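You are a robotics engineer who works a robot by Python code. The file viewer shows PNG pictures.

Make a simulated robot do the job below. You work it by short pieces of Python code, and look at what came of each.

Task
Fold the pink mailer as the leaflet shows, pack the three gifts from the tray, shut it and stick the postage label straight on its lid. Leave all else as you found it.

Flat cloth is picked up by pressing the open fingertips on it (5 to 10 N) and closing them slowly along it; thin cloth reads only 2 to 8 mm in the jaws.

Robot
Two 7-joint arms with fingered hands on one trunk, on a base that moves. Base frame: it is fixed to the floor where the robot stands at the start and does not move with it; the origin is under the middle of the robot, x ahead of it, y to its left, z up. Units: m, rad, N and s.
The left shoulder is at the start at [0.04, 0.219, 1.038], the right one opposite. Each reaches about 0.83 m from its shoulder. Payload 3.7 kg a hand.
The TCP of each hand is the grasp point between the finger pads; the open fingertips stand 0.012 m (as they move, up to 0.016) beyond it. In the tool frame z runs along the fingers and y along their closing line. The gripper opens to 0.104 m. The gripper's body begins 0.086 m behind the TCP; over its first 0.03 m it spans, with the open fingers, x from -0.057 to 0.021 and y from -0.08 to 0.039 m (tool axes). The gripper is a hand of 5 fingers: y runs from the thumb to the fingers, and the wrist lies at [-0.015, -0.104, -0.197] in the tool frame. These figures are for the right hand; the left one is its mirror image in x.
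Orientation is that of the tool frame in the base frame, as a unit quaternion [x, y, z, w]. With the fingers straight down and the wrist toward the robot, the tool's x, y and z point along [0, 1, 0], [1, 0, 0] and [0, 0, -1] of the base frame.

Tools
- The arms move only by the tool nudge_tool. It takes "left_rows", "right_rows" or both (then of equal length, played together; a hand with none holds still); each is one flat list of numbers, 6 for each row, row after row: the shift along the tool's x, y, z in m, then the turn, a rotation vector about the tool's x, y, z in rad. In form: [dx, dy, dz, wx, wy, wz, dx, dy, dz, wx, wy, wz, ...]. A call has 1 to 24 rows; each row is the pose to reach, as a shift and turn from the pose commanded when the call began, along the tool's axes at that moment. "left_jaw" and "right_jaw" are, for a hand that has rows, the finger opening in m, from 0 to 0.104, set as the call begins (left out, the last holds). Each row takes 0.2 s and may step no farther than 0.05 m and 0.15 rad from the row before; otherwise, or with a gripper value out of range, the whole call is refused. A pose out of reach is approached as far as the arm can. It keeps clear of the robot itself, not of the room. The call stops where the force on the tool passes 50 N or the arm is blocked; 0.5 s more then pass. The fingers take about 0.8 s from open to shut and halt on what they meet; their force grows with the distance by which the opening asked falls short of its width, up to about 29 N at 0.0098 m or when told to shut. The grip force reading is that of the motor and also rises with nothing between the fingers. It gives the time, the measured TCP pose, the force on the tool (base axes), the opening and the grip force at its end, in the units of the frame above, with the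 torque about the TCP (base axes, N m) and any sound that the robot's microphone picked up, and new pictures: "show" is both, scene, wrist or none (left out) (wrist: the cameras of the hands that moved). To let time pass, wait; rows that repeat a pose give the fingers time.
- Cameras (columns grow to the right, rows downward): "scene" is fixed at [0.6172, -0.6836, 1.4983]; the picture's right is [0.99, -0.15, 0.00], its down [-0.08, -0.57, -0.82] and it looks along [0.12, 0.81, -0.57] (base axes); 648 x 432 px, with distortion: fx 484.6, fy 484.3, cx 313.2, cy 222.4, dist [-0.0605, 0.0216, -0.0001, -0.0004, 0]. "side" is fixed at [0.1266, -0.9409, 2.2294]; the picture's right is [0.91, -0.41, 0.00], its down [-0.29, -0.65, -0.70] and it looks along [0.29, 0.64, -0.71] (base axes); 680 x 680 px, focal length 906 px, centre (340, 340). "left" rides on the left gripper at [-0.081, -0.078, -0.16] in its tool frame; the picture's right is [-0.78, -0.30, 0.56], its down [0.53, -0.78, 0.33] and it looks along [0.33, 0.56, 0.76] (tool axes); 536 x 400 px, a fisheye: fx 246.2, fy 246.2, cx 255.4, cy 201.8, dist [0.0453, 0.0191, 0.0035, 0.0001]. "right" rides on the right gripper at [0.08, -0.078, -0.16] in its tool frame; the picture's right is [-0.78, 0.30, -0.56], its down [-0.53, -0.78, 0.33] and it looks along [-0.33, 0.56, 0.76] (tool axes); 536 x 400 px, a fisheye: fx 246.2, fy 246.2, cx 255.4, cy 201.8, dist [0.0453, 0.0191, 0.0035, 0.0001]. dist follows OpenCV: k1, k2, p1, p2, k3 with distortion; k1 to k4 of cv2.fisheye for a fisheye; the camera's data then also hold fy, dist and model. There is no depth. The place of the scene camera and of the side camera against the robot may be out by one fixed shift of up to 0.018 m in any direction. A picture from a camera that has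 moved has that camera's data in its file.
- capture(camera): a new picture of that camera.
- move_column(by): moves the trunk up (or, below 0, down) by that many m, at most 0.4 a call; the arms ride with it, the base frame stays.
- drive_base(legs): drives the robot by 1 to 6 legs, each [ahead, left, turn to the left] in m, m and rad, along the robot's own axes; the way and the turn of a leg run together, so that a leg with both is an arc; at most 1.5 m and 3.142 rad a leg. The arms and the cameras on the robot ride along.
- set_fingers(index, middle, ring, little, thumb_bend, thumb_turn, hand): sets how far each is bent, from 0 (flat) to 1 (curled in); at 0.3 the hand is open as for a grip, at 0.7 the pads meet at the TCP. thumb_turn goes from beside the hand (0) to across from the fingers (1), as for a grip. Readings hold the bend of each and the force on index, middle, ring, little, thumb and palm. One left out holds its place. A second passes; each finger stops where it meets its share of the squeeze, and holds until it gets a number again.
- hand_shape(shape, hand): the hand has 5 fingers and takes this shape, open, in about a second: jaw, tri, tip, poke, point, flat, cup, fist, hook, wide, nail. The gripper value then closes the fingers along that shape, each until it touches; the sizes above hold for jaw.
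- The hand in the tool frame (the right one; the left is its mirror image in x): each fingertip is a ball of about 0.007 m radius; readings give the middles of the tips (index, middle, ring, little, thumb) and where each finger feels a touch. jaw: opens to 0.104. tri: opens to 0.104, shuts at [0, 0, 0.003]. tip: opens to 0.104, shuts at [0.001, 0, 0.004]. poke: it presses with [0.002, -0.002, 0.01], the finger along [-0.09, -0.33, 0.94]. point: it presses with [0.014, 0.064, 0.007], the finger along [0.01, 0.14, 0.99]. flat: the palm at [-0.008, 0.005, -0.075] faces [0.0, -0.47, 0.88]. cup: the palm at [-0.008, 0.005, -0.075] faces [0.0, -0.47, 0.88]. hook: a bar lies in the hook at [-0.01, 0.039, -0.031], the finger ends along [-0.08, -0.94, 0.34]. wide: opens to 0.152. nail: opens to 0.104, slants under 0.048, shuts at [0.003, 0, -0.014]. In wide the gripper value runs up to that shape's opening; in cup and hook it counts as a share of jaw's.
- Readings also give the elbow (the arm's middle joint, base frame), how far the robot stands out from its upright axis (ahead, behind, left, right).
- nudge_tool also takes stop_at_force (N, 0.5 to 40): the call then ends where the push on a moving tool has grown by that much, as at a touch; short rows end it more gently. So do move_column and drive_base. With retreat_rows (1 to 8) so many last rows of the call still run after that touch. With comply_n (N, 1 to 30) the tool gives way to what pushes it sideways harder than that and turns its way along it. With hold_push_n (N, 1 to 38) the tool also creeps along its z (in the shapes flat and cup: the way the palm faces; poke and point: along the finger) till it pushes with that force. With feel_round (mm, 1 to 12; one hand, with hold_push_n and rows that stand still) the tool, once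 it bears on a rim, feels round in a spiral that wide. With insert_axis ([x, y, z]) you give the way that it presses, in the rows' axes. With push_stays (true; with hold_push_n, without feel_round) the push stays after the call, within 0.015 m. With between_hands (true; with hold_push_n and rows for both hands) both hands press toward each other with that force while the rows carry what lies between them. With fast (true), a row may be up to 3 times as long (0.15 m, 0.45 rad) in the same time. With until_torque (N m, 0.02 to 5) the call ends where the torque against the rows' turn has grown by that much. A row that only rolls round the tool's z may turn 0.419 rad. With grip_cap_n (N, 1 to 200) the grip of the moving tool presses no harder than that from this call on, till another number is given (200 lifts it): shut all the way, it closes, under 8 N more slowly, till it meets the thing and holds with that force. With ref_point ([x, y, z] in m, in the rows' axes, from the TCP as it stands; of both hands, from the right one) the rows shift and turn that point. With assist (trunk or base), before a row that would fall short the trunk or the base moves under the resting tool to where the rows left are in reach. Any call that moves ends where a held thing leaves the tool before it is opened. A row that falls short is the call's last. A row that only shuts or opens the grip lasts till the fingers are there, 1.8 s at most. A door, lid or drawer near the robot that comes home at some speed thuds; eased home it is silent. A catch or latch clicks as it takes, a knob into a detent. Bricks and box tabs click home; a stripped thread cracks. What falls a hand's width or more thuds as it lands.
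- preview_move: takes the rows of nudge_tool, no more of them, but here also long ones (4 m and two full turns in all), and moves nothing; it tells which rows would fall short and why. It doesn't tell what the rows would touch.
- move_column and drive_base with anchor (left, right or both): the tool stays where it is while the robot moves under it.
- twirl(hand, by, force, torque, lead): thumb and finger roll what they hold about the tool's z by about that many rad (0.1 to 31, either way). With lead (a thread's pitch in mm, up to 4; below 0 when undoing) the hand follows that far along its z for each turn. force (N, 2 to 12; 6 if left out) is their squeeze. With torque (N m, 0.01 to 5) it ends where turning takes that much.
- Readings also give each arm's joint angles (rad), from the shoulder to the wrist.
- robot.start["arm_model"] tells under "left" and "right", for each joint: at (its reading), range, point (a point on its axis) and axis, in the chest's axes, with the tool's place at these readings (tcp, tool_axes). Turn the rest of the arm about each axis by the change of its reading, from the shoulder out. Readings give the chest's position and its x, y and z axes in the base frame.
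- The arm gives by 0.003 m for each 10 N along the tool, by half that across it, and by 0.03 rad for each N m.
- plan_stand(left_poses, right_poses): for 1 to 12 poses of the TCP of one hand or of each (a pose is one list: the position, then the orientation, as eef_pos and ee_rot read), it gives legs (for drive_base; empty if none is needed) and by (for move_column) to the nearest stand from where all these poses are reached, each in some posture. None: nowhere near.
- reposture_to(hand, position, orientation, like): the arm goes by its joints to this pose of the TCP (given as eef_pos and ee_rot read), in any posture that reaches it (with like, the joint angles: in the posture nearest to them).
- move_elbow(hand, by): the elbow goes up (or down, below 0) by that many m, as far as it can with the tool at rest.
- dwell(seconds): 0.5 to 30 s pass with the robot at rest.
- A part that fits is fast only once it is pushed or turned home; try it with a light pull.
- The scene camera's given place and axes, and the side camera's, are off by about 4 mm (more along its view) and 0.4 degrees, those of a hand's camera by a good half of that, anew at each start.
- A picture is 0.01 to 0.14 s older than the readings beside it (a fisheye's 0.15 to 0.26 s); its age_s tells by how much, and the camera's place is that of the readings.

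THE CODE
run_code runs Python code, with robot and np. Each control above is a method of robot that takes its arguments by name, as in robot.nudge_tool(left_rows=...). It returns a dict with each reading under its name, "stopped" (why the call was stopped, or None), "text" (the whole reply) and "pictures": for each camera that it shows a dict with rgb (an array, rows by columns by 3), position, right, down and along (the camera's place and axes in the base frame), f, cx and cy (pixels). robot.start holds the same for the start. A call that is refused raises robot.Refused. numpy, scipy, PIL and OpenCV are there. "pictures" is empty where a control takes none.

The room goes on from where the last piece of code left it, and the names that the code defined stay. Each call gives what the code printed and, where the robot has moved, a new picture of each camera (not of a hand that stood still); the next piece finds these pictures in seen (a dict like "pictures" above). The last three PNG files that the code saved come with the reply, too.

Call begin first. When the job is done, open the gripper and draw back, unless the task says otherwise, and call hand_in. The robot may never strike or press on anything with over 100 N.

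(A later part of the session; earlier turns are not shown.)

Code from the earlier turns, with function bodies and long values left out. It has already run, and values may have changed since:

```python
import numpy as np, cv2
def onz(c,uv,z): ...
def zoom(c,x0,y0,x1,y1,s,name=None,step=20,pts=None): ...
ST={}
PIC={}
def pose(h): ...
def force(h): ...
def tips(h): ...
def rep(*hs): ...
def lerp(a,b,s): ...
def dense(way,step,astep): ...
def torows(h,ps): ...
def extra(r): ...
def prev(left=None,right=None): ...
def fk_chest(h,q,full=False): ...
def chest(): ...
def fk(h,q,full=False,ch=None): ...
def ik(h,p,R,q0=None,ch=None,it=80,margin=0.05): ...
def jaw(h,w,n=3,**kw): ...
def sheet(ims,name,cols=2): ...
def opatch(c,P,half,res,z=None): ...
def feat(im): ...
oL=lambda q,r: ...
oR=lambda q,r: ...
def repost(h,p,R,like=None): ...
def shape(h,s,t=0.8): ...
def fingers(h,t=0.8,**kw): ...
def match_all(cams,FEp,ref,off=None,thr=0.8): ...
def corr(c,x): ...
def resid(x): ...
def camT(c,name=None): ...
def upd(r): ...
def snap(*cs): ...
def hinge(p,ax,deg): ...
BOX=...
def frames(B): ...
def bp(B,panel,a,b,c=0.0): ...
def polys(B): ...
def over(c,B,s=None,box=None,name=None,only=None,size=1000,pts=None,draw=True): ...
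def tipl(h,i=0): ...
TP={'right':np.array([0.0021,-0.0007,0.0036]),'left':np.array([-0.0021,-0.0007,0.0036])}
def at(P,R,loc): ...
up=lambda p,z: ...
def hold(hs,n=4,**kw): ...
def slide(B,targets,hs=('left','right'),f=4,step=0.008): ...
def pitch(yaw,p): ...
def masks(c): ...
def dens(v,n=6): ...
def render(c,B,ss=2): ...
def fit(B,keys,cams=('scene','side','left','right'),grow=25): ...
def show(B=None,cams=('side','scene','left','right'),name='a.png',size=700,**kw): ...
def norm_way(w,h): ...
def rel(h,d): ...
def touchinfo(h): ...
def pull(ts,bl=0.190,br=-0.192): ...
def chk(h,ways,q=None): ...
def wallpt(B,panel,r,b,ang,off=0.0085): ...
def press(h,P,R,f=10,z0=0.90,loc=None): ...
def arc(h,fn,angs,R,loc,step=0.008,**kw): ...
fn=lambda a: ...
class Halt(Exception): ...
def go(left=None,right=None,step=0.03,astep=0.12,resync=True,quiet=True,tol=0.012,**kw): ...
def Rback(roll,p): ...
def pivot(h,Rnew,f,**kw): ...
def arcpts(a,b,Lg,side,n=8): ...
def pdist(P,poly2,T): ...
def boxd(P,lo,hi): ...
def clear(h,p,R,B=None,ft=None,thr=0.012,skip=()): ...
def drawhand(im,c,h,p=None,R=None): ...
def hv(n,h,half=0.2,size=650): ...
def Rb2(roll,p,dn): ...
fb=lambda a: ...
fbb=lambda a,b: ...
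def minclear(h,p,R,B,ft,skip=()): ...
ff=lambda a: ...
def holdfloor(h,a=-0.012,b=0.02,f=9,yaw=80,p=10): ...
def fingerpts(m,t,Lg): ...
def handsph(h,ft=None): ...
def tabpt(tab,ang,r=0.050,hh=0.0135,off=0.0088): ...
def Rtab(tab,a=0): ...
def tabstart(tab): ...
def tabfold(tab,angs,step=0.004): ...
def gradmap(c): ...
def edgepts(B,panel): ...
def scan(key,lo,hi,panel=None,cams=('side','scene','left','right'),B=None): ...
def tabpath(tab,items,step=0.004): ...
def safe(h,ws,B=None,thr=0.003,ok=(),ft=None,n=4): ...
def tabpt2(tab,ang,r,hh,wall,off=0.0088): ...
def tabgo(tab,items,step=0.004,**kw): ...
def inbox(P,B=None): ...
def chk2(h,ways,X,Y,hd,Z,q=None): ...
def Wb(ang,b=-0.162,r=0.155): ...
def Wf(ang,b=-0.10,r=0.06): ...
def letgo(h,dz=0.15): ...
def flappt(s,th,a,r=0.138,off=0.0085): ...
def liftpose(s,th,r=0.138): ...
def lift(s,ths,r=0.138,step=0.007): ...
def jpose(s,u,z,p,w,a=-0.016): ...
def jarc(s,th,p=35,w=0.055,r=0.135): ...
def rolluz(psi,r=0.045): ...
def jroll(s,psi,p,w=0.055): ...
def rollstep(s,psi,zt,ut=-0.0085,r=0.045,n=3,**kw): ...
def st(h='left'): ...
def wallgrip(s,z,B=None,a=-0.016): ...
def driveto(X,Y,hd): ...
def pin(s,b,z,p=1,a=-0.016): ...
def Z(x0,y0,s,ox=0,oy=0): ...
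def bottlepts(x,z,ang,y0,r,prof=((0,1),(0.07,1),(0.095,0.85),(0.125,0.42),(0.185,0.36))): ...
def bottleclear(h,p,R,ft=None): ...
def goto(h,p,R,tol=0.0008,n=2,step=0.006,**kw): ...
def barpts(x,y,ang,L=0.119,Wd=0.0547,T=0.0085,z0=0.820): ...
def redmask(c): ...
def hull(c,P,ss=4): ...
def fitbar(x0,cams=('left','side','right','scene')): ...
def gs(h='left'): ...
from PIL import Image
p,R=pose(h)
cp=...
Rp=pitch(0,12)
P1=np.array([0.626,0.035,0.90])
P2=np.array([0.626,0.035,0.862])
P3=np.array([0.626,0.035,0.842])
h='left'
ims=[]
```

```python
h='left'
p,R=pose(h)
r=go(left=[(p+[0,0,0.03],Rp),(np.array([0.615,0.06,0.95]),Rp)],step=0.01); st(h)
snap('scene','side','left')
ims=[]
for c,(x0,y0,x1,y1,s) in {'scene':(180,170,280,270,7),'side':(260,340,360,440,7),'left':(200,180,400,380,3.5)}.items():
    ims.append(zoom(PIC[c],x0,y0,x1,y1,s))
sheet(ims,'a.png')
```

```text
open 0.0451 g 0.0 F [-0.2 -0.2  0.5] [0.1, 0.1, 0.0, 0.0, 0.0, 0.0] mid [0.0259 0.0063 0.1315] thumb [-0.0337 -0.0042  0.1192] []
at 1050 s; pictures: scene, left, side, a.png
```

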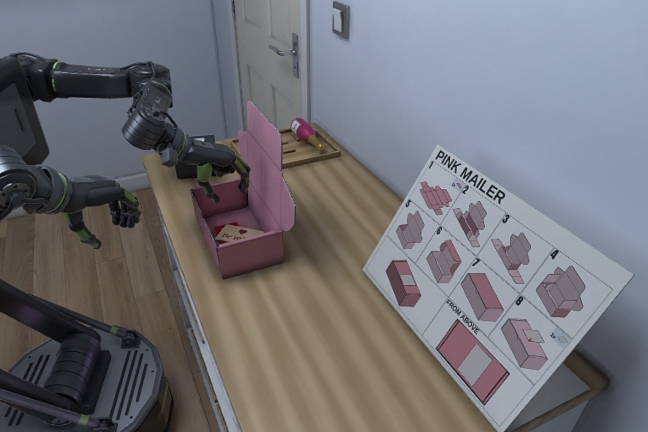

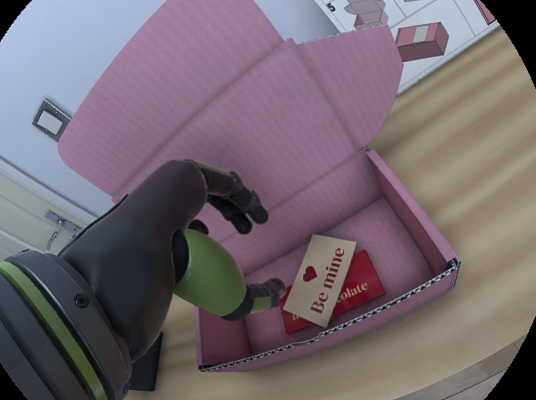

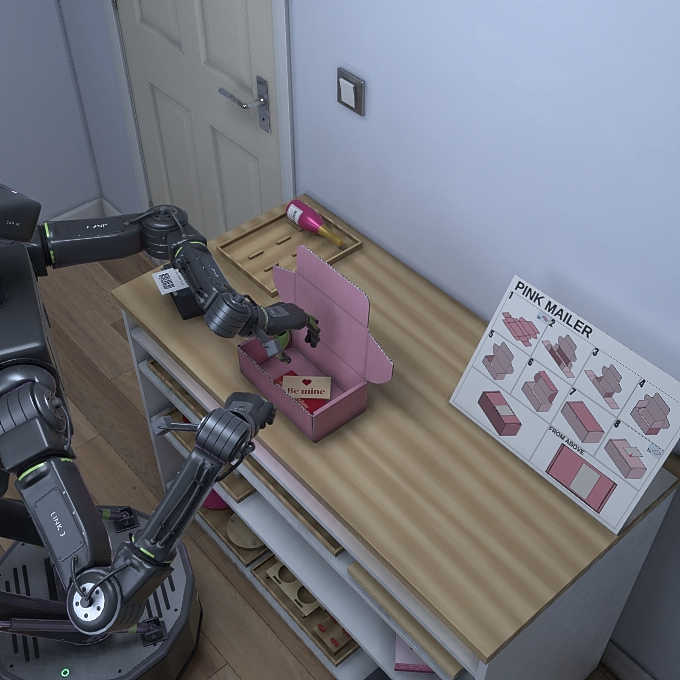

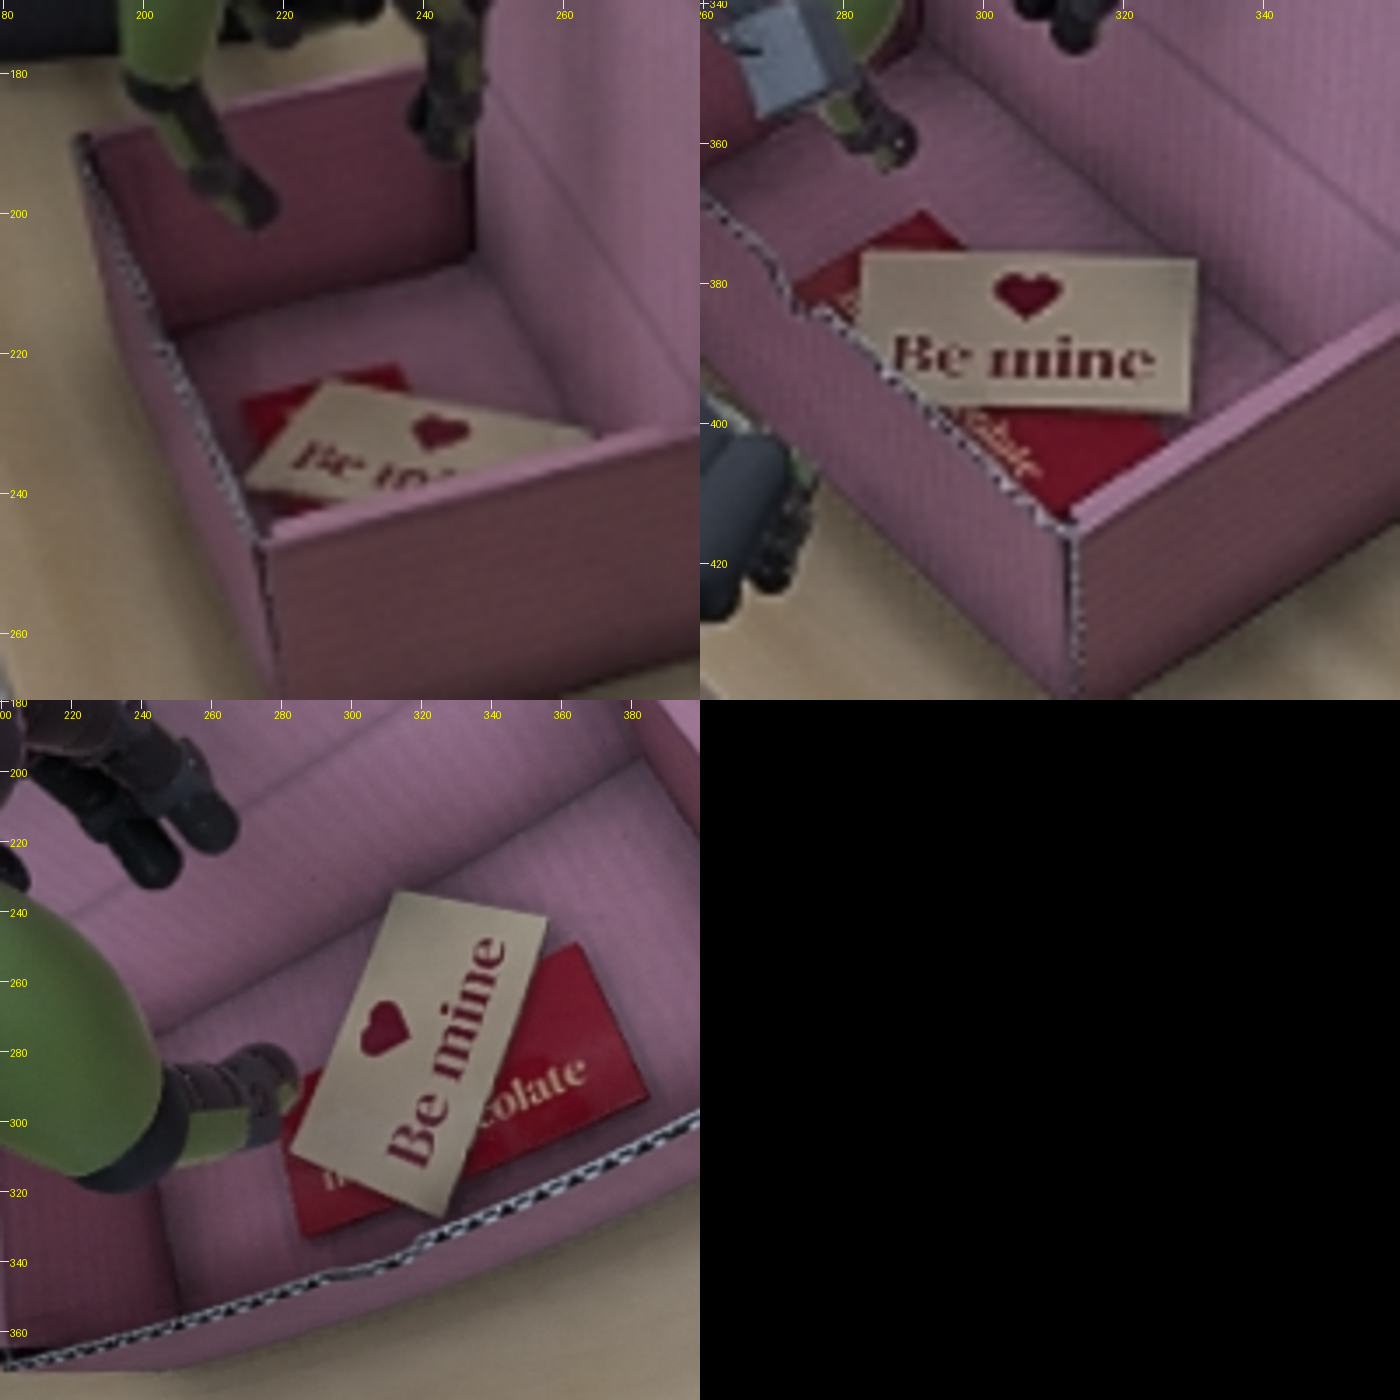

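```python
h='left'
for n,uv in {'A':(313.7,234.6),'B':(356.3,242),'C':(327.4,327.7),'D':(283.1,309.1)}.items():
    print(n,inbox(onz(PIC['left'],uv,0.832)))
for n,uv in {'A':(330.4,376.6),'B':(329.4,398.6),'D':(282.6,375.4)}.items():
    print(n,inbox(onz(PIC['side'],uv,0.832)))
shape(h,'poke')
print(TP, [np.round(tipl(h,i),4) for i in range(5)])
for p in (15,20,25,30):
    R=pitch(0,p)
    for ab in [(0.05,0.008),(0.02,-0.025)]:
        P=at(bp(BOX,'floor',ab[0],ab[1],0.0105),R,tipl(h,0))
        print(p,ab,np.round(P,4),clear(h,P,R,BOX))
```

```text
A [ 0.0623 -0.0158  0.011 ]
B [ 0.0239 -0.0593  0.011 ]
C [-0.051   0.0051  0.011 ]
D [-0.0109  0.0507  0.011 ]
A [ 0.0647 -0.016   0.011 ]
B [ 0.0242 -0.0617  0.011 ]
D [-0.0099  0.051   0.011 ]
{'right': array([ 0.0021, -0.0007,  0.0036]), 'left': array([-0.0021, -0.0007,  0.0036])} [array([-0.0019,  0.0008,  0.0028]), array([ 0.0087, -0.0039, -0.0472]), array([ 0.0246, -0.0068, -0.0549]), array([ 0.0374, -0.0091, -0.0624]), array([-0.0059, -0.003 , -0.0408])]
Traceback (most recent call last):
  File "code161", line 12, in <module>
    print(p,ab,np.round(P,4),clear(h,P,R,BOX))
               ~~~~~~~~^^^^^
ValueError: setting an array element with a sequence. The requested array has an inhomogeneous shape after 1 dimensions. The detected shape was (2,) + inhomogeneous part.
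at 1053 s; pictures: scene, left, side
```

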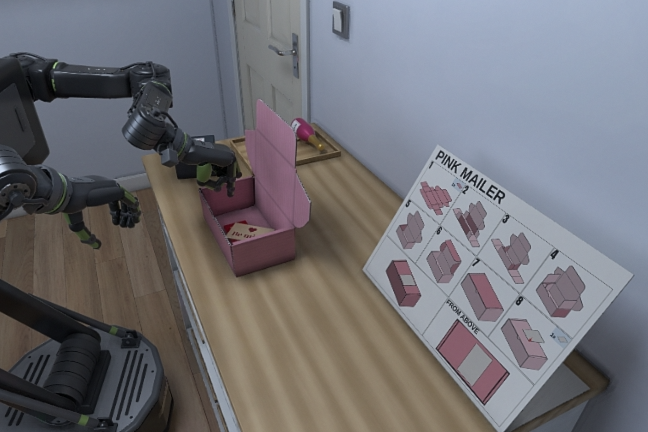

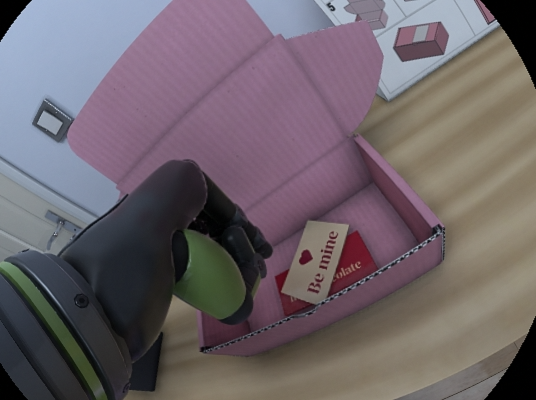

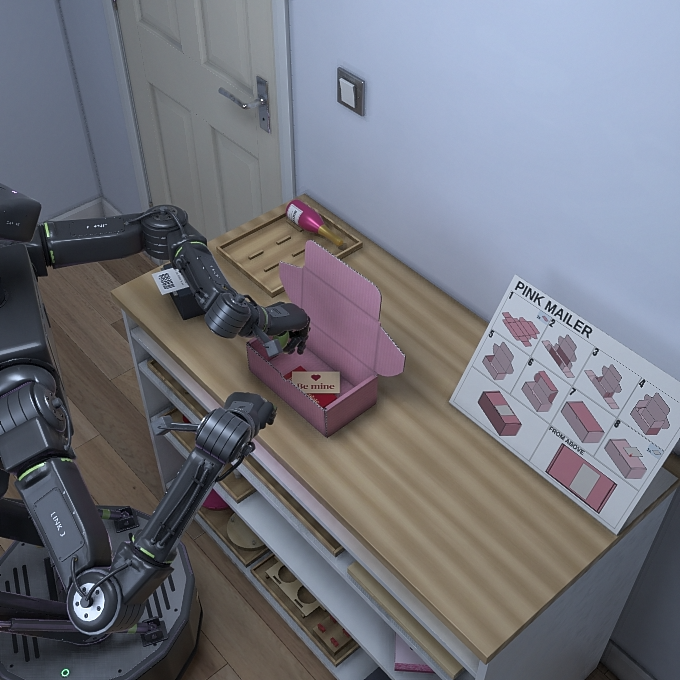

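```python
snap('scene','side','left','right')
B=dict(BOX);B['x']+=0.022;B['y']-=0.003
B=fit(B,['x','y','yaw'],cams=('scene','side','left'))
B=fit(B,['x','y','yaw','lid'],cams=('scene','side','left'),grow=10)
print({k:round(B[k],4) for k in ['x','y','yaw','lid','back']})
show(B,cams=('side','scene','left'))
```

```text
{'x': 0.6436, 'y': 0.0597, 'yaw': 1.4923} 9310 -> 6841
Traceback (most recent call last):
  File "code22", line 24, in fit
    pk,kn=masks(c); near=cv2.dilate((render(c,B)>0).astype(np.uint8),np.ones((2*grow+1,2*grow+1),np.uint8)); ms.append((pk,kn*near))
                                     ~~~~~~^^^^^
  File "code22", line 16, in render
    for k,v in polys(B).items():
               ~~~~~^^^
  File "code18", line 27, in polys
    T=frames(B); return {k:(np.c_[np.array(v),np.zeros(len(v)),np.ones(len(v))]@T[k].T)[:,:3] for k,v in POLY.items()}
  File "code18", line 10, in frames
    T={}; M=np.eye(4); M[:3,:3]=(rz(B['yaw'])*ry(B.get('pitch',0))*rx(B.get('roll',0))).as_matrix(); M[:3,3]=[B['x'],B['y'],B['z']]; T['floor']=M
                                    ~^^^^^^^
TypeError: 'NoneType' object is not subscriptable
at 1053 s; pictures: none, as the robot has not moved
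```

```python
B=dict(BOX);B.update(x=0.6436,y=0.0597,yaw=1.49)
fit(B,['x','y','yaw','lid'],cams=('scene','side','left'),grow=10)
print({k:round(B[k],4) for k in ['x','y','yaw','lid','back']})
show(B,cams=('side','scene','left'))
```

```text
{'x': 0.6427, 'y': 0.0598, 'yaw': 1.5814, 'lid': -1.6127} 5653 -> 5056
{'x': 0.6427, 'y': 0.0598, 'yaw': 1.5814, 'lid': -1.6127, 'back': 87.429}
at 1053 s; pictures: a.png
```

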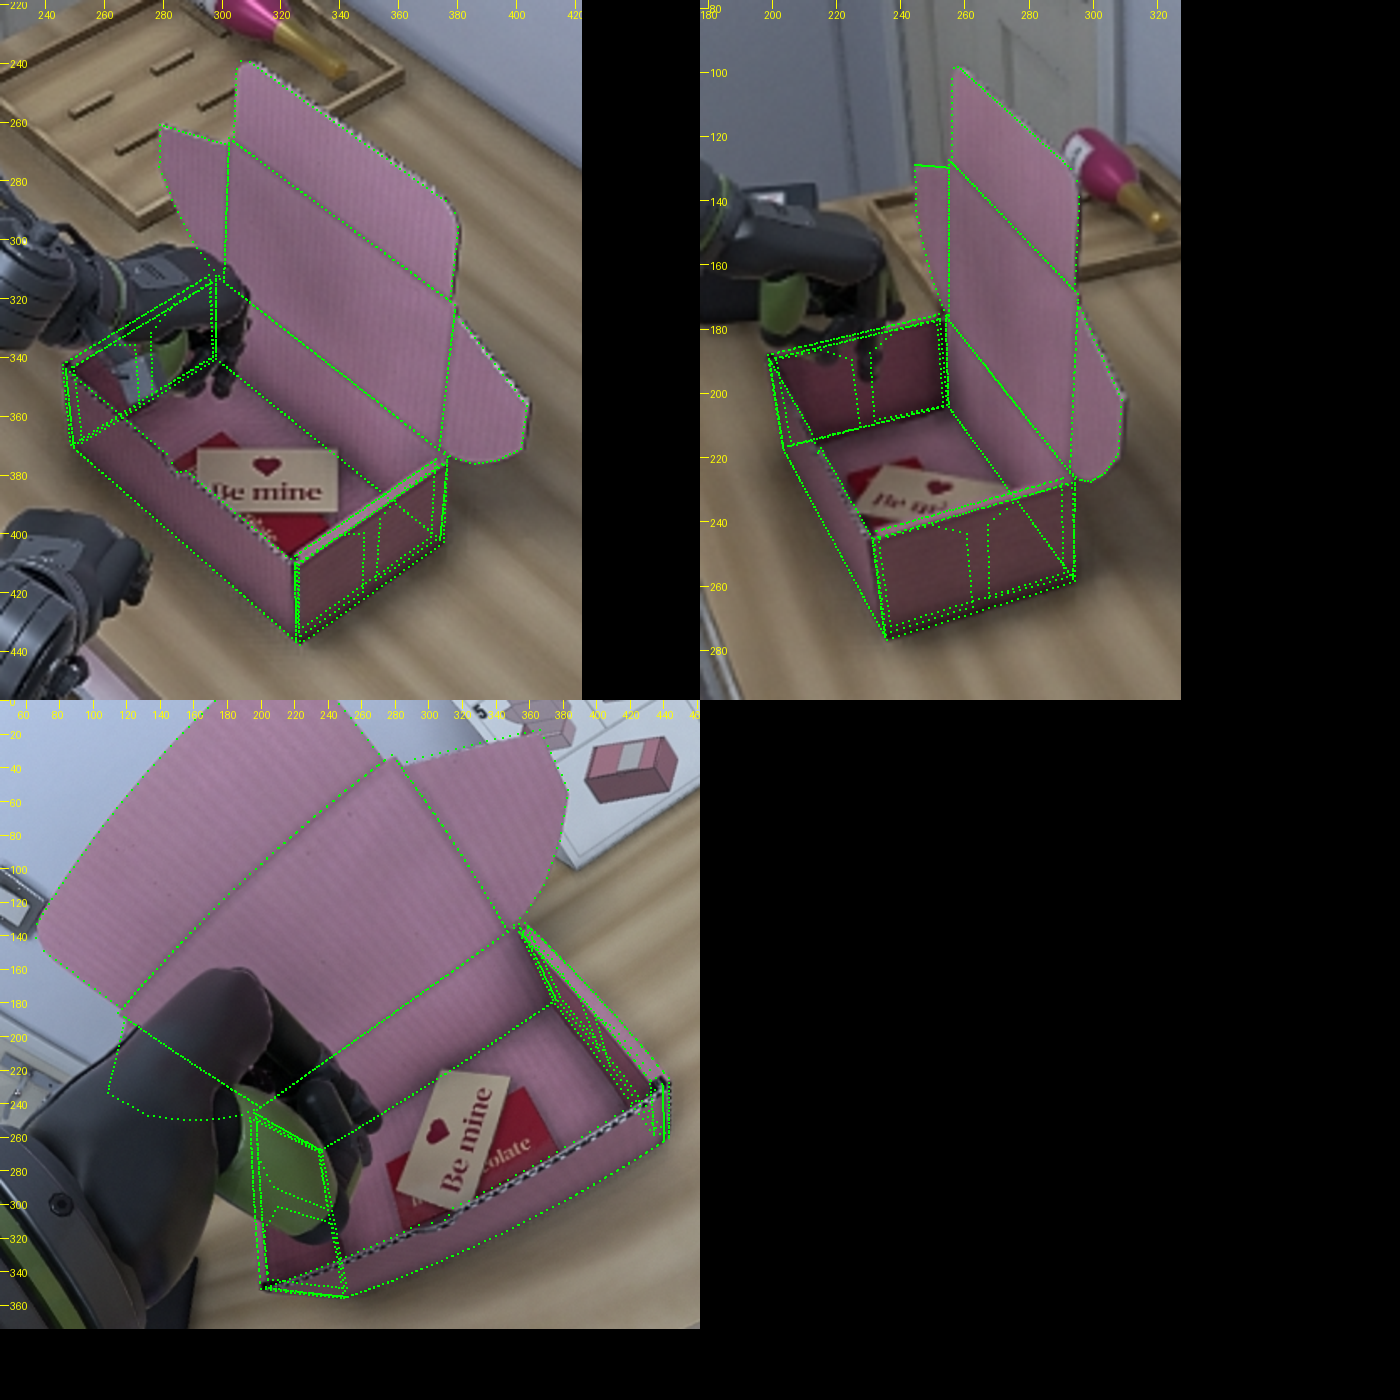

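```python
BOX.update(B)
h='left'
path=[(0.051,0.012,0.06),(0.051,0.012,0.0108),(0.042,-0.010,0.0108),(0.030,-0.028,0.0108),(0.0195,-0.038,0.0108)]
for p in (15,20,25,30):
    R=pitch(0,p)
    print(p)
    for abz in path:
        P,_=at(bp(BOX,'floor',*abz),R,tipl(h,0))
        print('  ',abz,np.round(P,4),end=' ');clear(h,P,R,BOX)
```

```text
15
   (0.051, 0.012, 0.06) [0.6918 0.0751 0.8835]    (0.051, 0.012, 0.0108) [0.6918 0.0751 0.8343]    (0.042, -0.01, 0.0108) [0.6834 0.0528 0.8343]    (0.03, -0.028, 0.0108) [0.6719 0.0345 0.8343]    (0.0195, -0.038, 0.0108) [0.6617 0.0242 0.8343] 20
   (0.051, 0.012, 0.06) [0.6916 0.0751 0.8834]    (0.051, 0.012, 0.0108) [0.6916 0.0751 0.8342]    (0.042, -0.01, 0.0108) [0.6832 0.0528 0.8342]    (0.03, -0.028, 0.0108) [0.6717 0.0345 0.8342]    (0.0195, -0.038, 0.0108) [0.6615 0.0242 0.8342] 25
   (0.051, 0.012, 0.06) [0.6914 0.0751 0.8832]    (0.051, 0.012, 0.0108) [0.6914 0.0751 0.834 ]    (0.042, -0.01, 0.0108) [0.683  0.0528 0.834 ]    (0.03, -0.028, 0.0108) [0.6715 0.0345 0.834 ]    (0.0195, -0.038, 0.0108) [0.6613 0.0242 0.834 ] 30
   (0.051, 0.012, 0.06) [0.6912 0.0751 0.883 ]    (0.051, 0.012, 0.0108) [0.6912 0.0751 0.8338]    (0.042, -0.01, 0.0108) [0.6828 0.0528 0.8338]    (0.03, -0.028, 0.0108) [0.6714 0.0345 0.8338]    (0.0195, -0.038, 0.0108) [0.6611 0.0242 0.8338]
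at 1053 s; pictures: none, as the robot has not moved
```

```python
for p in (15,20,25,30,35):
    R=pitch(0,p)
    print(p)
    for abz in path:
        P,_=at(bp(BOX,'floor',*abz),R,tipl(h,0))
        print('  ',abz,clear(h,P,R,BOX))
```

```text
15
   (0.051, 0.012, 0.06) back-index -5, back-middle 7, lid-ring -11, lid-middle -9, lid-index -7, lid-little 0
   (0.051, 0.012, 0.0108) floor-indexT 2, back-index -10, back-middle -9, back-ring -8, back-little -3, lid-middle -3, lid-ring 1, lid-index 2, lid-little 3, table-indexT 5
   (0.042, -0.01, 0.0108) floor-indexT 2, back-middle -10, back-ring -5, back-index -1, back-little 6, lid-middle 5, lid-ring 8, lid-index 10, lid-little 10, table-indexT 5
   (0.03, -0.028, 0.0108) floor-indexT 2, back-middle 1, back-ring 7, back-index 11, table-indexT 5
   (0.0195, -0.038, 0.0108) floor-indexT 2, front-thumb 11, back-middle 11, table-indexT 5
20
   (0.051, 0.012, 0.06) back-index -3, back-middle 9, lid-middle -9, lid-ring -6, lid-index -3, lid-little 6
   (0.051, 0.012, 0.0108) floor-indexT 2, back-ring -9, back-middle -7, back-index -6, back-little 2, lid-middle 2, lid-ring 4, lid-index 6, lid-little 7, table-indexT 5
   (0.042, -0.01, 0.0108) floor-indexT 2, front-palm 11, back-middle -7, back-ring -0, back-index 3, back-little 11, lid-middle 7, lid-ring 11, table-indexT 5
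   (0.03, -0.028, 0.0108) floor-indexT 2, front-palm 7, back-middle 5, back-ring 12, table-indexT 5
   (0.0195, -0.038, 0.0108) floor-indexT 2, front-thumb 2, front-palm 5, table-indexT 5
25
   (0.051, 0.012, 0.06) back-index -1, back-middle 12, lid-middle -8, lid-ring -1, lid-index -1, lid-little 11
   (0.051, 0.012, 0.0108) floor-indexT 2, front-palm 5, front-flange 9, back-middle -10, back-ring -5, back-index -3, back-little 8, lid-middle 4, lid-ring 8, lid-index 10, lid-little 11, table-indexT 5
   (0.042, -0.01, 0.0108) floor-indexT 2, front-palm 0, back-middle -2, back-ring 4, back-index 6, lid-middle 11, table-indexT 5
   (0.03, -0.028, 0.0108) floor-indexT 2, front-palm -3, front-thumb 4, back-middle 10, table-indexT 5
   (0.0195, -0.038, 0.0108) floor-indexT 2, front-thumb -5, front-palm -1, table-indexT 5
30
   (0.051, 0.012, 0.06) back-index 1, lid-middle -4, lid-index 1, lid-ring 3
   (0.051, 0.012, 0.0108) floor-indexT 2, front-palm -7, front-flange 3, back-middle -7, back-index -1, back-ring 0, lid-middle 7, lid-ring 11, table-indexT 5
   (0.042, -0.01, 0.0108) floor-indexT 2, front-palm -11, front-thumb 8, front-flange 9, back-middle 2, back-index 8, back-ring 9, table-indexT 5
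   (0.03, -0.028, 0.0108) floor-indexT 2, front-palm -10, front-thumb -4, table-indexT 5
   (0.0195, -0.038, 0.0108) floor-indexT 2, front-thumb -14, front-palm -5, table-indexT 5
35
   (0.051, 0.012, 0.06) back-index 3, lid-middle 1, lid-index 3, lid-ring 8
   (0.051, 0.012, 0.0108) floor-indexT 2, front-palm -19, front-flange 1, front-thumb 9, back-middle -2, back-index 1, back-ring 5, lid-middle 9, table-indexT 5
   (0.042, -0.01, 0.0108) floor-indexT 2, front-palm -21, front-thumb 0, front-flange 9, back-middle 7, back-index 10, table-indexT 5
   (0.03, -0.028, 0.0108) floor-indexT 2, front-palm -14, front-thumb -12, table-indexT 5
   (0.0195, -0.038, 0.0108) floor-indexT 2, front-thumb -16, front-palm -12, table-indexT 5
at 1053 s; pictures: none, as the robot has not moved
```

```python
ft0=np.array([tipl(h,i) for i in range(5)])
ft1=ft0.copy(); ft1[0]=[-0.006,0.059,0.003]
import re
def worst(s,skip=('floor-indexT','table-indexT')):
    v=[(int(x.split()[-1]),x.split()[0]) for x in s.split(', ') if x and x.split()[0] not in skip]
    return min(v) if v else (12,'')
for yaw in (0,15,30,45,60):
    for p in (-10,-5,0,5,10,15):
        R=pitch(yaw,p)
        out=[]
        for abz in path:
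            P,_=at(bp(BOX,'floor',*abz),R,ft1[0])
            out.append(worst(clear(h,P,R,BOX,ft=ft1)))
        print(yaw,p,out)
```

```text
0 -10 [(6, 'back-index'), (3, 'back-index'), (12, ''), (12, ''), (5, 'front-thumb')]
0 -5 [(8, 'back-index'), (6, 'back-index'), (12, ''), (5, 'front-thumb'), (-5, 'front-thumb')]
0 0 [(10, 'back-index'), (7, 'back-index'), (4, 'front-thumb'), (-4, 'front-thumb'), (-9, 'front-thumb')]
0 5 [(11, 'back-indexT'), (2, 'front-thumb'), (-7, 'front-thumb'), (-9, 'front-thumb'), (-10, 'front-thumb')]
0 10 [(11, 'back-indexT'), (-6, 'front-thumb'), (-16, 'front-thumb'), (-10, 'front-thumb'), (-8, 'front-thumb')]
0 15 [(11, 'back-indexT'), (-14, 'front-thumb'), (-11, 'front-thumb'), (-9, 'front-thumb'), (-11, 'front-thumb')]
15 -10 [(6, 'back-index'), (3, 'back-index'), (12, ''), (12, ''), (10, 'front-thumb')]
15 -5 [(8, 'back-index'), (6, 'back-index'), (12, ''), (11, 'front-thumb'), (1, 'front-thumb')]
15 0 [(10, 'back-index'), (7, 'back-index'), (9, 'front-thumb'), (1, 'front-thumb'), (-5, 'front-thumb')]
15 5 [(11, 'back-indexT'), (7, 'front-thumb'), (-1, 'front-thumb'), (-10, 'front-thumb'), (-11, 'front-thumb')]
15 10 [(11, 'back-indexT'), (-2, 'front-thumb'), (-9, 'front-thumb'), (-12, 'front-thumb'), (-9, 'front-thumb')]
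15 15 [(11, 'back-indexT'), (-11, 'front-thumb'), (-14, 'front-thumb'), (-9, 'front-thumb'), (-9, 'front-thumb')]
30 -10 [(6, 'back-index'), (4, 'back-index'), (12, ''), (12, ''), (10, 'front-littleT')]
30 -5 [(8, 'back-index'), (6, 'back-index'), (12, ''), (12, ''), (3, 'front-littleT')]
30 0 [(9, 'back-index'), (7, 'back-index'), (12, ''), (8, 'front-littleT'), (-2, 'front-littleT')]
30 5 [(10, 'back-index'), (8, 'back-index'), (11, 'front-thumb'), (0, 'front-thumb'), (-9, 'front-thumb')]
30 10 [(11, 'back-indexT'), (7, 'front-palm'), (2, 'front-thumb'), (-8, 'front-thumb'), (-15, 'front-thumb')]
30 15 [(11, 'back-indexT'), (-3, 'front-palm'), (-8, 'front-thumb'), (-16, 'front-thumb'), (-11, 'front-thumb')]
45 -10 [(6, 'lid-index'), (4, 'back-index'), (12, ''), (12, ''), (6, 'iR-thumb')]
45 -5 [(8, 'back-index'), (6, 'back-index'), (12, ''), (9, 'iR-thumb'), (-1, 'iR-thumb')]
45 0 [(9, 'back-index'), (7, 'back-index'), (12, ''), (1, 'iR-thumb'), (-6, 'iR-thumb')]
45 5 [(10, 'back-index'), (8, 'back-index'), (9, 'iR-thumb'), (-8, 'iR-thumb'), (-12, 'sR-thumb')]
45 10 [(11, 'back-indexT'), (8, 'back-indexT'), (4, 'front-palm'), (-14, 'iR-thumb'), (-16, 'oR-thumb')]
45 15 [(11, 'back-indexT'), (-2, 'front-palm'), (-6, 'front-palm'), (-15, 'iR-thumb'), (-13, 'oR-thumb')]
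60 -10 [(7, 'back-index'), (1, 'wR-cam'), (10, 'wR-cam'), (7, 'iR-thumb'), (-1, 'iR-thumb')]
60 -5 [(8, 'lid-index'), (6, 'back-index'), (12, ''), (-1, 'iR-thumb'), (-9, 'iR-thumb')]
60 0 [(9, 'back-index'), (7, 'back-index'), (5, 'iR-thumb'), (-7, 'iR-thumb'), (-11, 'iR-thumb')]
60 5 [(10, 'back-index'), (8, 'back-index'), (-4, 'iR-thumb'), (-12, 'oR-thumb'), (-11, 'tFR-thumb')]
60 10 [(11, 'back-index'), (8, 'back-index'), (-11, 'iR-thumb'), (-11, 'oR-thumb'), (-10, 'iR-thumb')]
60 15 [(11, 'back-indexT'), (6, 'iR-palm'), (-16, 'iR-thumb'), (-11, 'iR-thumb'), (-9, 'iR-thumb')]
at 1053 s; pictures: none, as the robot has not moved
```

```python
h='left'
R=pitch(25,-8)
fingers(h,index=0.3)
ft=np.array([tipl(h,i) for i in range(5)]);print(np.round(ft,4))
WS=[at(bp(BOX,'floor',*abz),R,ft[0]) for abz in [(0.04,0.012,0.125),(0.050,0.013,0.06),(0.050,0.013,0.025),(0.050,0.013,0.0108),(0.042,-0.010,0.0108),(0.030,-0.028,0.0108),(0.020,-0.038,0.0108)]]
chk(h,WS)
for w in WS: print(clear(h,w[0],w[1],BOX,ft=ft))
safe(h,WS[:3],BOX,ft=ft)
go(left=WS[:3],step=0.015,astep=0.08)
goto(h,*WS[2])
print(inbox(tips(h)[0]),force(h))
```

```text
[[-0.0054  0.0152  0.0066]
 [ 0.0087 -0.0039 -0.0472]
 [ 0.0246 -0.0068 -0.0549]
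 [ 0.0374 -0.0091 -0.0624]
 [-0.0059 -0.003  -0.0408]]
left err 0.0001 q [ 1.53 -0.12 -1.31  0.91  0.86 -1.83  1.68] elbow [0.51 0.33 1.12] wrist [0.59 0.05 1.16]
left err 0.0001 q [ 1.42 -0.12 -1.37  0.86  0.81 -1.71  1.69] elbow [0.51 0.33 1.09] wrist [0.6  0.05 1.1 ]
left err 0.0002 q [ 1.37 -0.13 -1.39  0.84  0.79 -1.66  1.71] elbow [0.5  0.33 1.07] wrist [0.6  0.05 1.06]
left err 0.0001 q [ 1.35 -0.13 -1.41  0.82  0.78 -1.63  1.71] elbow [0.5  0.33 1.06] wrist [0.6  0.05 1.05]
left err 0.0002 q [ 1.36 -0.23 -1.41  0.68  0.78 -1.6   1.69] elbow [0.48 0.3  1.07] wrist [0.59 0.03 1.05]
left err 0.0001 q [ 1.37 -0.32 -1.41  0.57  0.77 -1.58  1.68] elbow [0.47 0.28 1.07] wrist [0.58 0.01 1.05]
left err 0.0007 q [ 1.4  -0.35 -1.5   0.54  0.87 -1.56  1.71] elbow [0.46 0.27 1.08] wrist [0.57 0.   1.05]
lid-index 0, lid-middle 4
back-index -6, back-middle 5, lid-middle -11, lid-index -10, lid-ring 1, lid-palm 7
back-middle -9, back-index -8, back-ring -1, back-little 11, lid-index -11, lid-middle -6, lid-ring 2, lid-palm 4, lid-little 11
floor-indexT 2, back-middle -10, back-index -10, back-ring -1, back-little 10, lid-index -9, lid-middle -3, lid-palm 3, lid-ring 5, table-indexT 5
floor-indexT 2, back-index -9, back-middle -6, back-ring 7, lid-index -2, lid-middle 5, lid-palm 11, table-indexT 5
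floor-indexT 2, back-index 3, back-middle 6, lid-index 9, table-indexT 5
floor-indexT 2, table-indexT 5
Traceback (most recent call last):
  File "code167", line 8, in <module>
    safe(h,WS[:3],BOX,ft=ft)
    ~~~~^^^^^^^^^^^^^^^^^^^^
  File "code77", line 11, in safe
    if bad: raise Halt(str(bad))
            ^^^^^^^^^^^^^^^^^^^^
Halt: [(0, 1.0, ['lid-index 0']), (1, 0.25, ['lid-index -4', 'lid-middle 0']), (1, 0.5, ['lid-index -7', 'lid-middle -4']), (1, 0.75, ['back-index 3', 'lid-index -11', 'lid-middle -7']), (1, 1.0, ['back-index -6', 'lid-middle -11', 'lid-index -10', 'lid-ring 1']), (2, 0.25, ['back-index -9', 'back-middle -3', 'lid-middle -10', 'lid-index -10', 'lid-ring 1']), (2, 0.5, ['back-middle -10', 'back-index -9', 'back-ring 0', 'lid-index -10', 'lid-middle -9', 'lid-ring 0']), (2, 0.75, ['back-middle -9', 'back-index -9', 'back-ring -0', 'lid-index -10', 'lid-middle -9', 'lid-ring 1']), (2, 1.0, ['back-middle -9', 'back-index -8', 'back-ring -1', 'lid-index -11', 'lid-middle -6', 'lid-ring 2'])]
at 1055 s; pictures: scene, left, side
```

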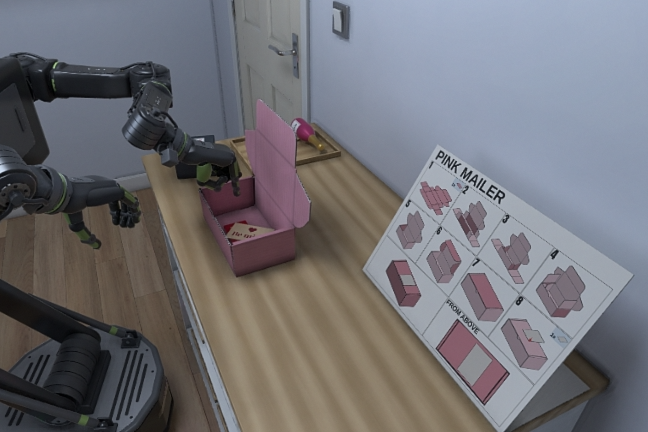

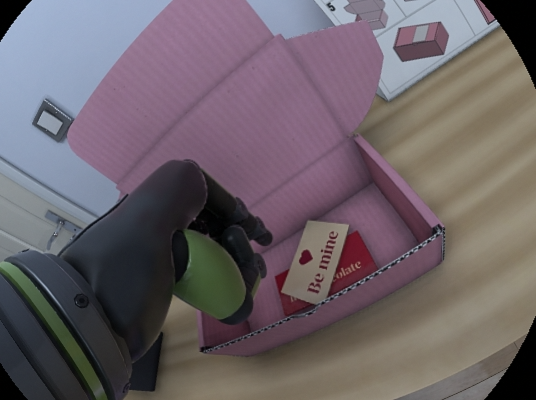

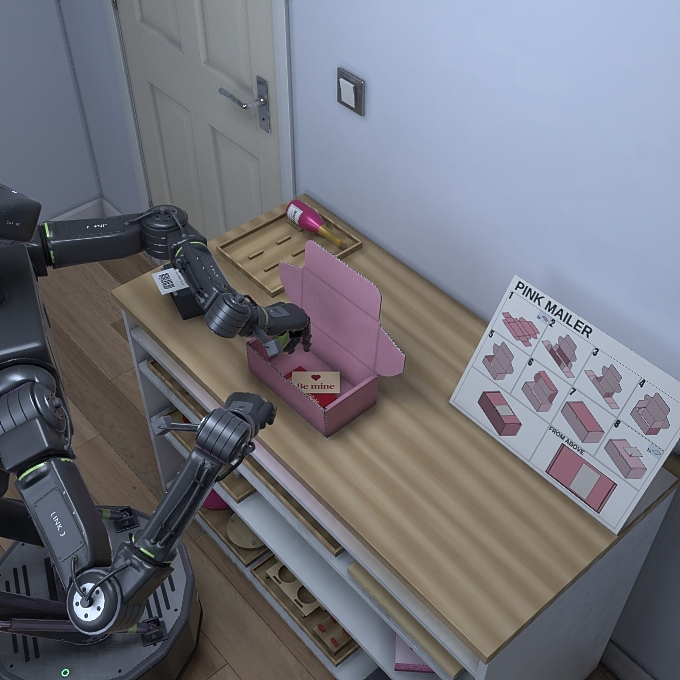

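```python
r=robot.dwell(seconds=0.8);upd(r)
ft=np.array([tipl(h,i) for i in range(5)]);print(np.round(ft,4))
print([k for k in r.keys()])
print(r['text'][:1500])
```

```text
[[-0.0047  0.0187  0.0067]
 [ 0.0087 -0.0039 -0.0472]
 [ 0.0246 -0.0068 -0.0549]
 [ 0.0374 -0.0091 -0.0624]
 [-0.0059 -0.003  -0.0408]]
['stopped', 'text', 't', 'left_eef_pos', 'left_ee_rot', 'left_contact_force', 'left_mean force', 'left_torque', 'left_opening', 'left_grasp_force', 'left_shape', 'left_bend', 'left_finger forces', 'left_fingertips', 'left_joint angles', 'left_elbow', 'right_eef_pos', 'right_ee_rot', 'right_contact_force', 'right_mean force', 'right_torque', 'right_opening', 'right_grasp_force', 'right_shape', 'right_bend', 'right_finger forces', 'right_fingertips', 'right_joint angles', 'right_elbow', 'trunk travel left (down, up)', 'robot x, y, heading', 'stands out', 'chest position', 'chest axes', 'stops so far', 'pictures']
t: 1055.6
left_eef_pos: [0.5733, 0.2319, 0.9498]
left_ee_rot: [0.596, 0.796, 0.083, 0.063]
left_contact_force: [0.0, 0.4, -0.2]
left_mean force: [-0.25, 0.2, 0.13]
left_torque: [0.01, 0.0, 0.0]
left_opening: 0.0381
left_grasp_force: 0.0
left_shape: fingers
left_bend: [0.55, 0.93, 0.95, 0.96, 1.0, 1.0]
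left_finger forces: [0.1, 0.0, 0.1, 0.0, 0.0, 0.0]
left_fingertips: [[-0.0047, 0.0187, 0.0067], [0.0087, -0.0039, -0.0472], [0.0246, -0.0068, -0.0549], [0.0374, -0.0091, -0.0624], [-0.0059, -0.003, -0.0408]]
left_joint angles: [1.508, -0.009, -1.513, 1.471, 0.653, -1.794, 1.707]
left_elbow: [0.4008, 0.5036, 1.1073]
right_eef_pos: [0.3807, 0.0076, 1.0279]
right_ee_rot: [0.28, 0.956, 0.084, 0.025]
right_contact_force: [-1.2, -0.6, -1.3]
right_mean force: [-0.05, -0.17, 0.1]
right_torque: [-0.01, -0.01, -0.01]
right_opening: 0.0397
right_grasp_force: 0.0
right_shape: jaw
right_bend: [0.55, 0.55, 0.55, 0.55, 0.55, 1.0]
right_finger forces: [0.0, 0.0, 0.0, 0.1, 0.0, 0.0]
right_fingertips: [[0.0047, 0.0273, 0.0043], [-0.0111, 0.0269, 0.004], [-0.0272, 0.0278, 0.0001], [-0.0424, 0.0298, -0.0122], [0.0006, -0.0277, 0.0026]]
right_joint angles: [0.358, 1.213, 0.18, 2.061, 1.908, -1.482, -0.449]
right_elbow: [0.0911, -0.1953, 1.0329]
trunk travel left (down, up): [-0.362, 0.109]
robot x, y, heading: [0.0333, 0.3276, -0.068]
stands out: [0.578, 0.366, 0.271, 0.593]
chest position: [0.0338, 0.3263, 1.1257]
chest axes: [[0.9978, -0.0659, -0.0016], [0.0659, 0.9978, 0.0022], [0.0015, -0.0023,
at 1056 s; pictures: scene, side
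```

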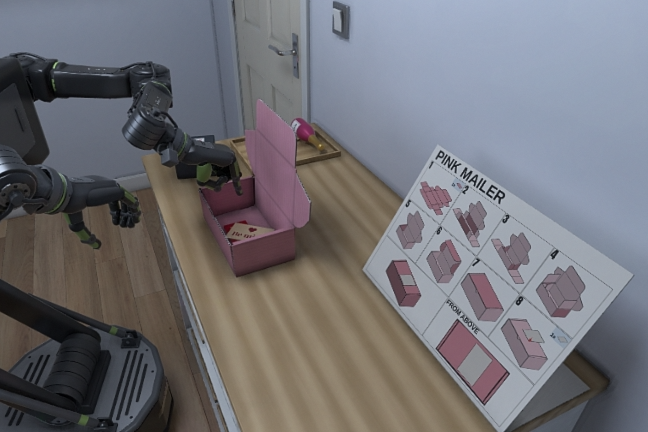

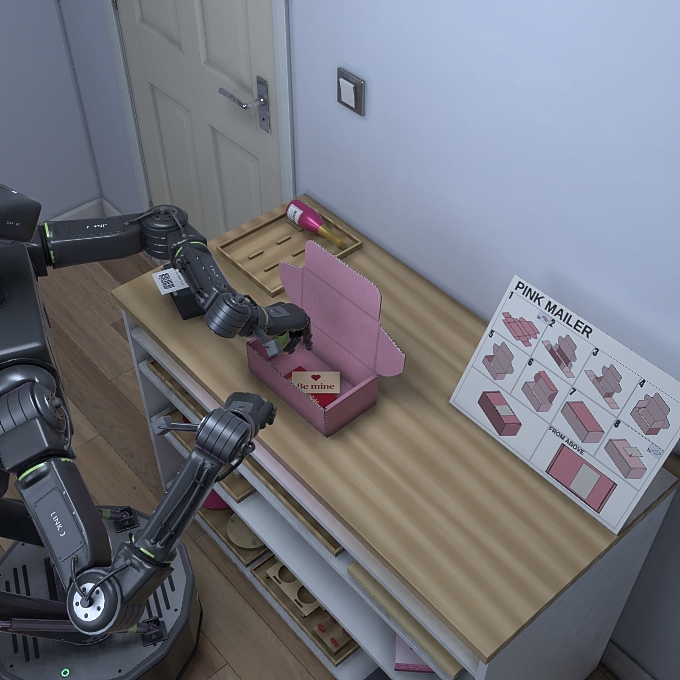

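```python
r=hold([h],n=1,grip_cap_n=200)
print(ST['left_bend'] if 'left_bend' in ST else ST.keys())
fingers(h,index=0.3)
print(ST['left_bend'] if 'left_bend' in ST else None, np.round(tipl(h,0),4))
r=robot.dwell(seconds=0.8);upd(r)
print(r['left_bend'], np.round(tipl(h,0),4))
```

```text
[0.45, 0.93, 0.95, 0.96, 1.0, 1.0]
[0.31, 0.93, 0.95, 0.96, 1.0, 1.0] [-0.0054  0.0581  0.0024]
[0.31, 0.93, 0.95, 0.96, 1.0, 1.0] [-0.0054  0.0581  0.0024]
at 1059 s; pictures: scene, left, side
```

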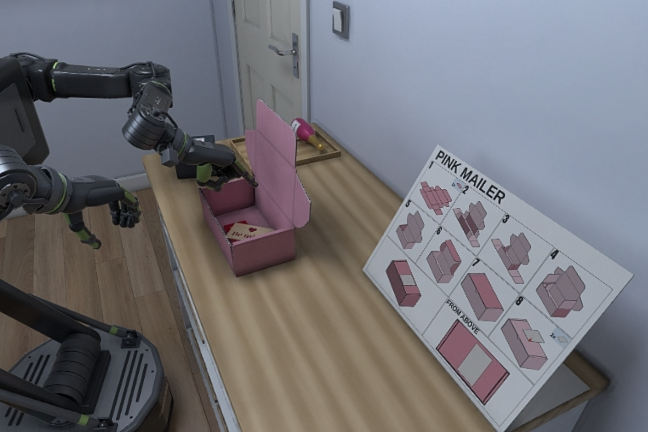

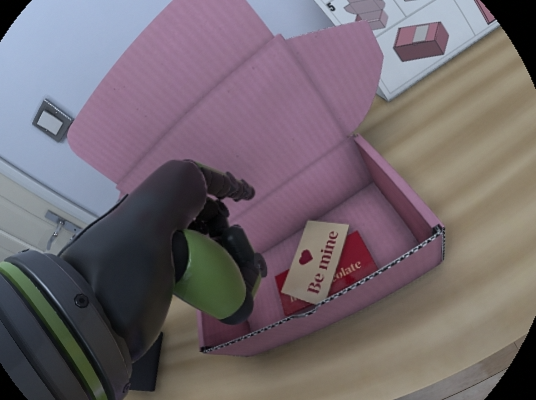

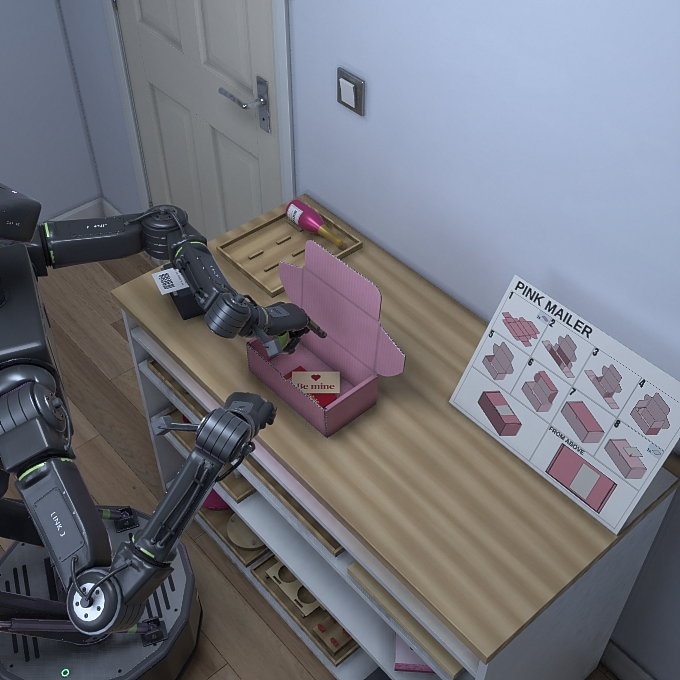

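```python
h='left'
R=pitch(22,-8)
ft=np.array([tipl(h,i) for i in range(5)])
WS=[at(bp(BOX,'floor',*abz),R,ft[0]) for abz in [(0.04,0.012,0.125),(0.049,0.014,0.06),(0.049,0.014,0.025),(0.049,0.014,0.0108),(0.042,-0.010,0.0108),(0.030,-0.028,0.0108),(0.020,-0.038,0.0108)]]
chk(h,WS)
for w in WS: print(clear(h,w[0],w[1],BOX,ft=ft))
safe(h,WS[:3],BOX,ft=ft)
go(left=WS[:3],step=0.015,astep=0.08)
goto(h,*WS[2])
print(inbox(tips(h)[0]),force(h))
```

```text
left err 0.0000 q [ 1.51 -0.13 -1.31  1.03  0.87 -1.89  1.74] elbow [0.51 0.33 1.11] wrist [0.55 0.04 1.17]
left err 0.0000 q [ 1.41 -0.12 -1.37  1.01  0.82 -1.78  1.76] elbow [0.51 0.33 1.08] wrist [0.56 0.04 1.1 ]
left err 0.0001 q [ 1.35 -0.12 -1.4   0.99  0.79 -1.72  1.78] elbow [0.5  0.33 1.06] wrist [0.56 0.04 1.07]
left err 0.0000 q [ 1.33 -0.13 -1.42  0.97  0.78 -1.7   1.78] elbow [0.5  0.33 1.05] wrist [0.56 0.04 1.05]
left err 0.0001 q [ 1.34 -0.23 -1.42  0.83  0.77 -1.67  1.76] elbow [0.48 0.31 1.06] wrist [0.55 0.02 1.05]
left err 0.0001 q [ 1.35 -0.3  -1.42  0.74  0.77 -1.65  1.75] elbow [0.47 0.29 1.06] wrist [0.54 0.   1.05]
left err 0.0002 q [ 1.35 -0.35 -1.42  0.7   0.77 -1.65  1.76] elbow [0.46 0.28 1.06] wrist [ 0.53 -0.01  1.05]

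back-index 7, lid-index 7
back-index 6, lid-index 11
floor-indexT 2, back-index 5, table-indexT 5
floor-indexT 2, table-indexT 5
floor-indexT 2, table-indexT 5
floor-indexT 2, front-littleT 10, table-indexT 5
at [0.6371 0.0594 0.8566] F [-0.1 -0.1 -0.2] [0.0, 0.1, 0.1, 0.1, 0.0, 0.0]
[0.0485 0.0139 0.0248] [-0.1243 -0.0675 -0.2   ]
at 1063 s; pictures: scene, left, side
```

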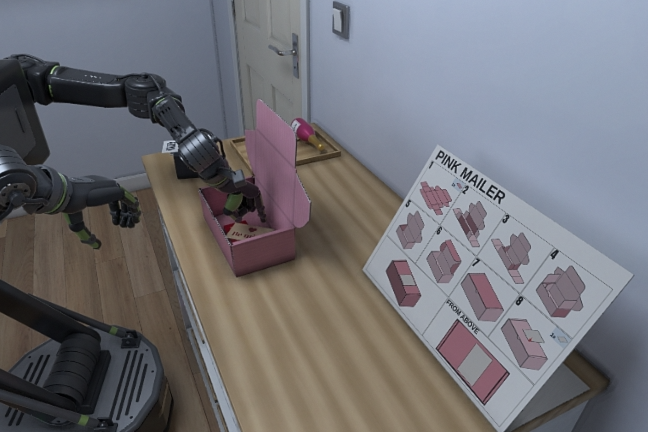

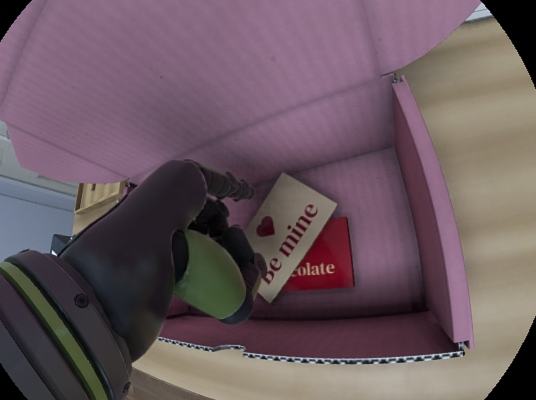

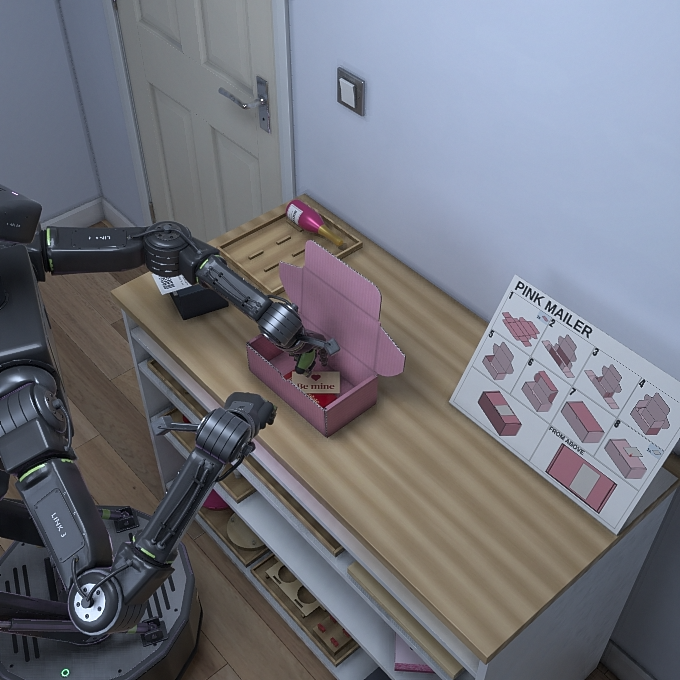

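```python
h='left'
try:
    r=go(left=[WS[3]],step=0.004,stop_at_force=2.5); print(inbox(tips(h)[0]),force(h))
    r=go(left=WS[4:],step=0.004,stop_at_force=3); print(inbox(tips(h)[0]),force(h))
except Halt as e: print('halt',e)
```

```text
[0.0467 0.0121 0.0118] [ 0.0675 -0.1243  0.1   ]
[ 0.0187 -0.0396  0.0067] [ 0.3267 -0.3054  0.1   ]
at 1068 s; pictures: scene, left, side
```

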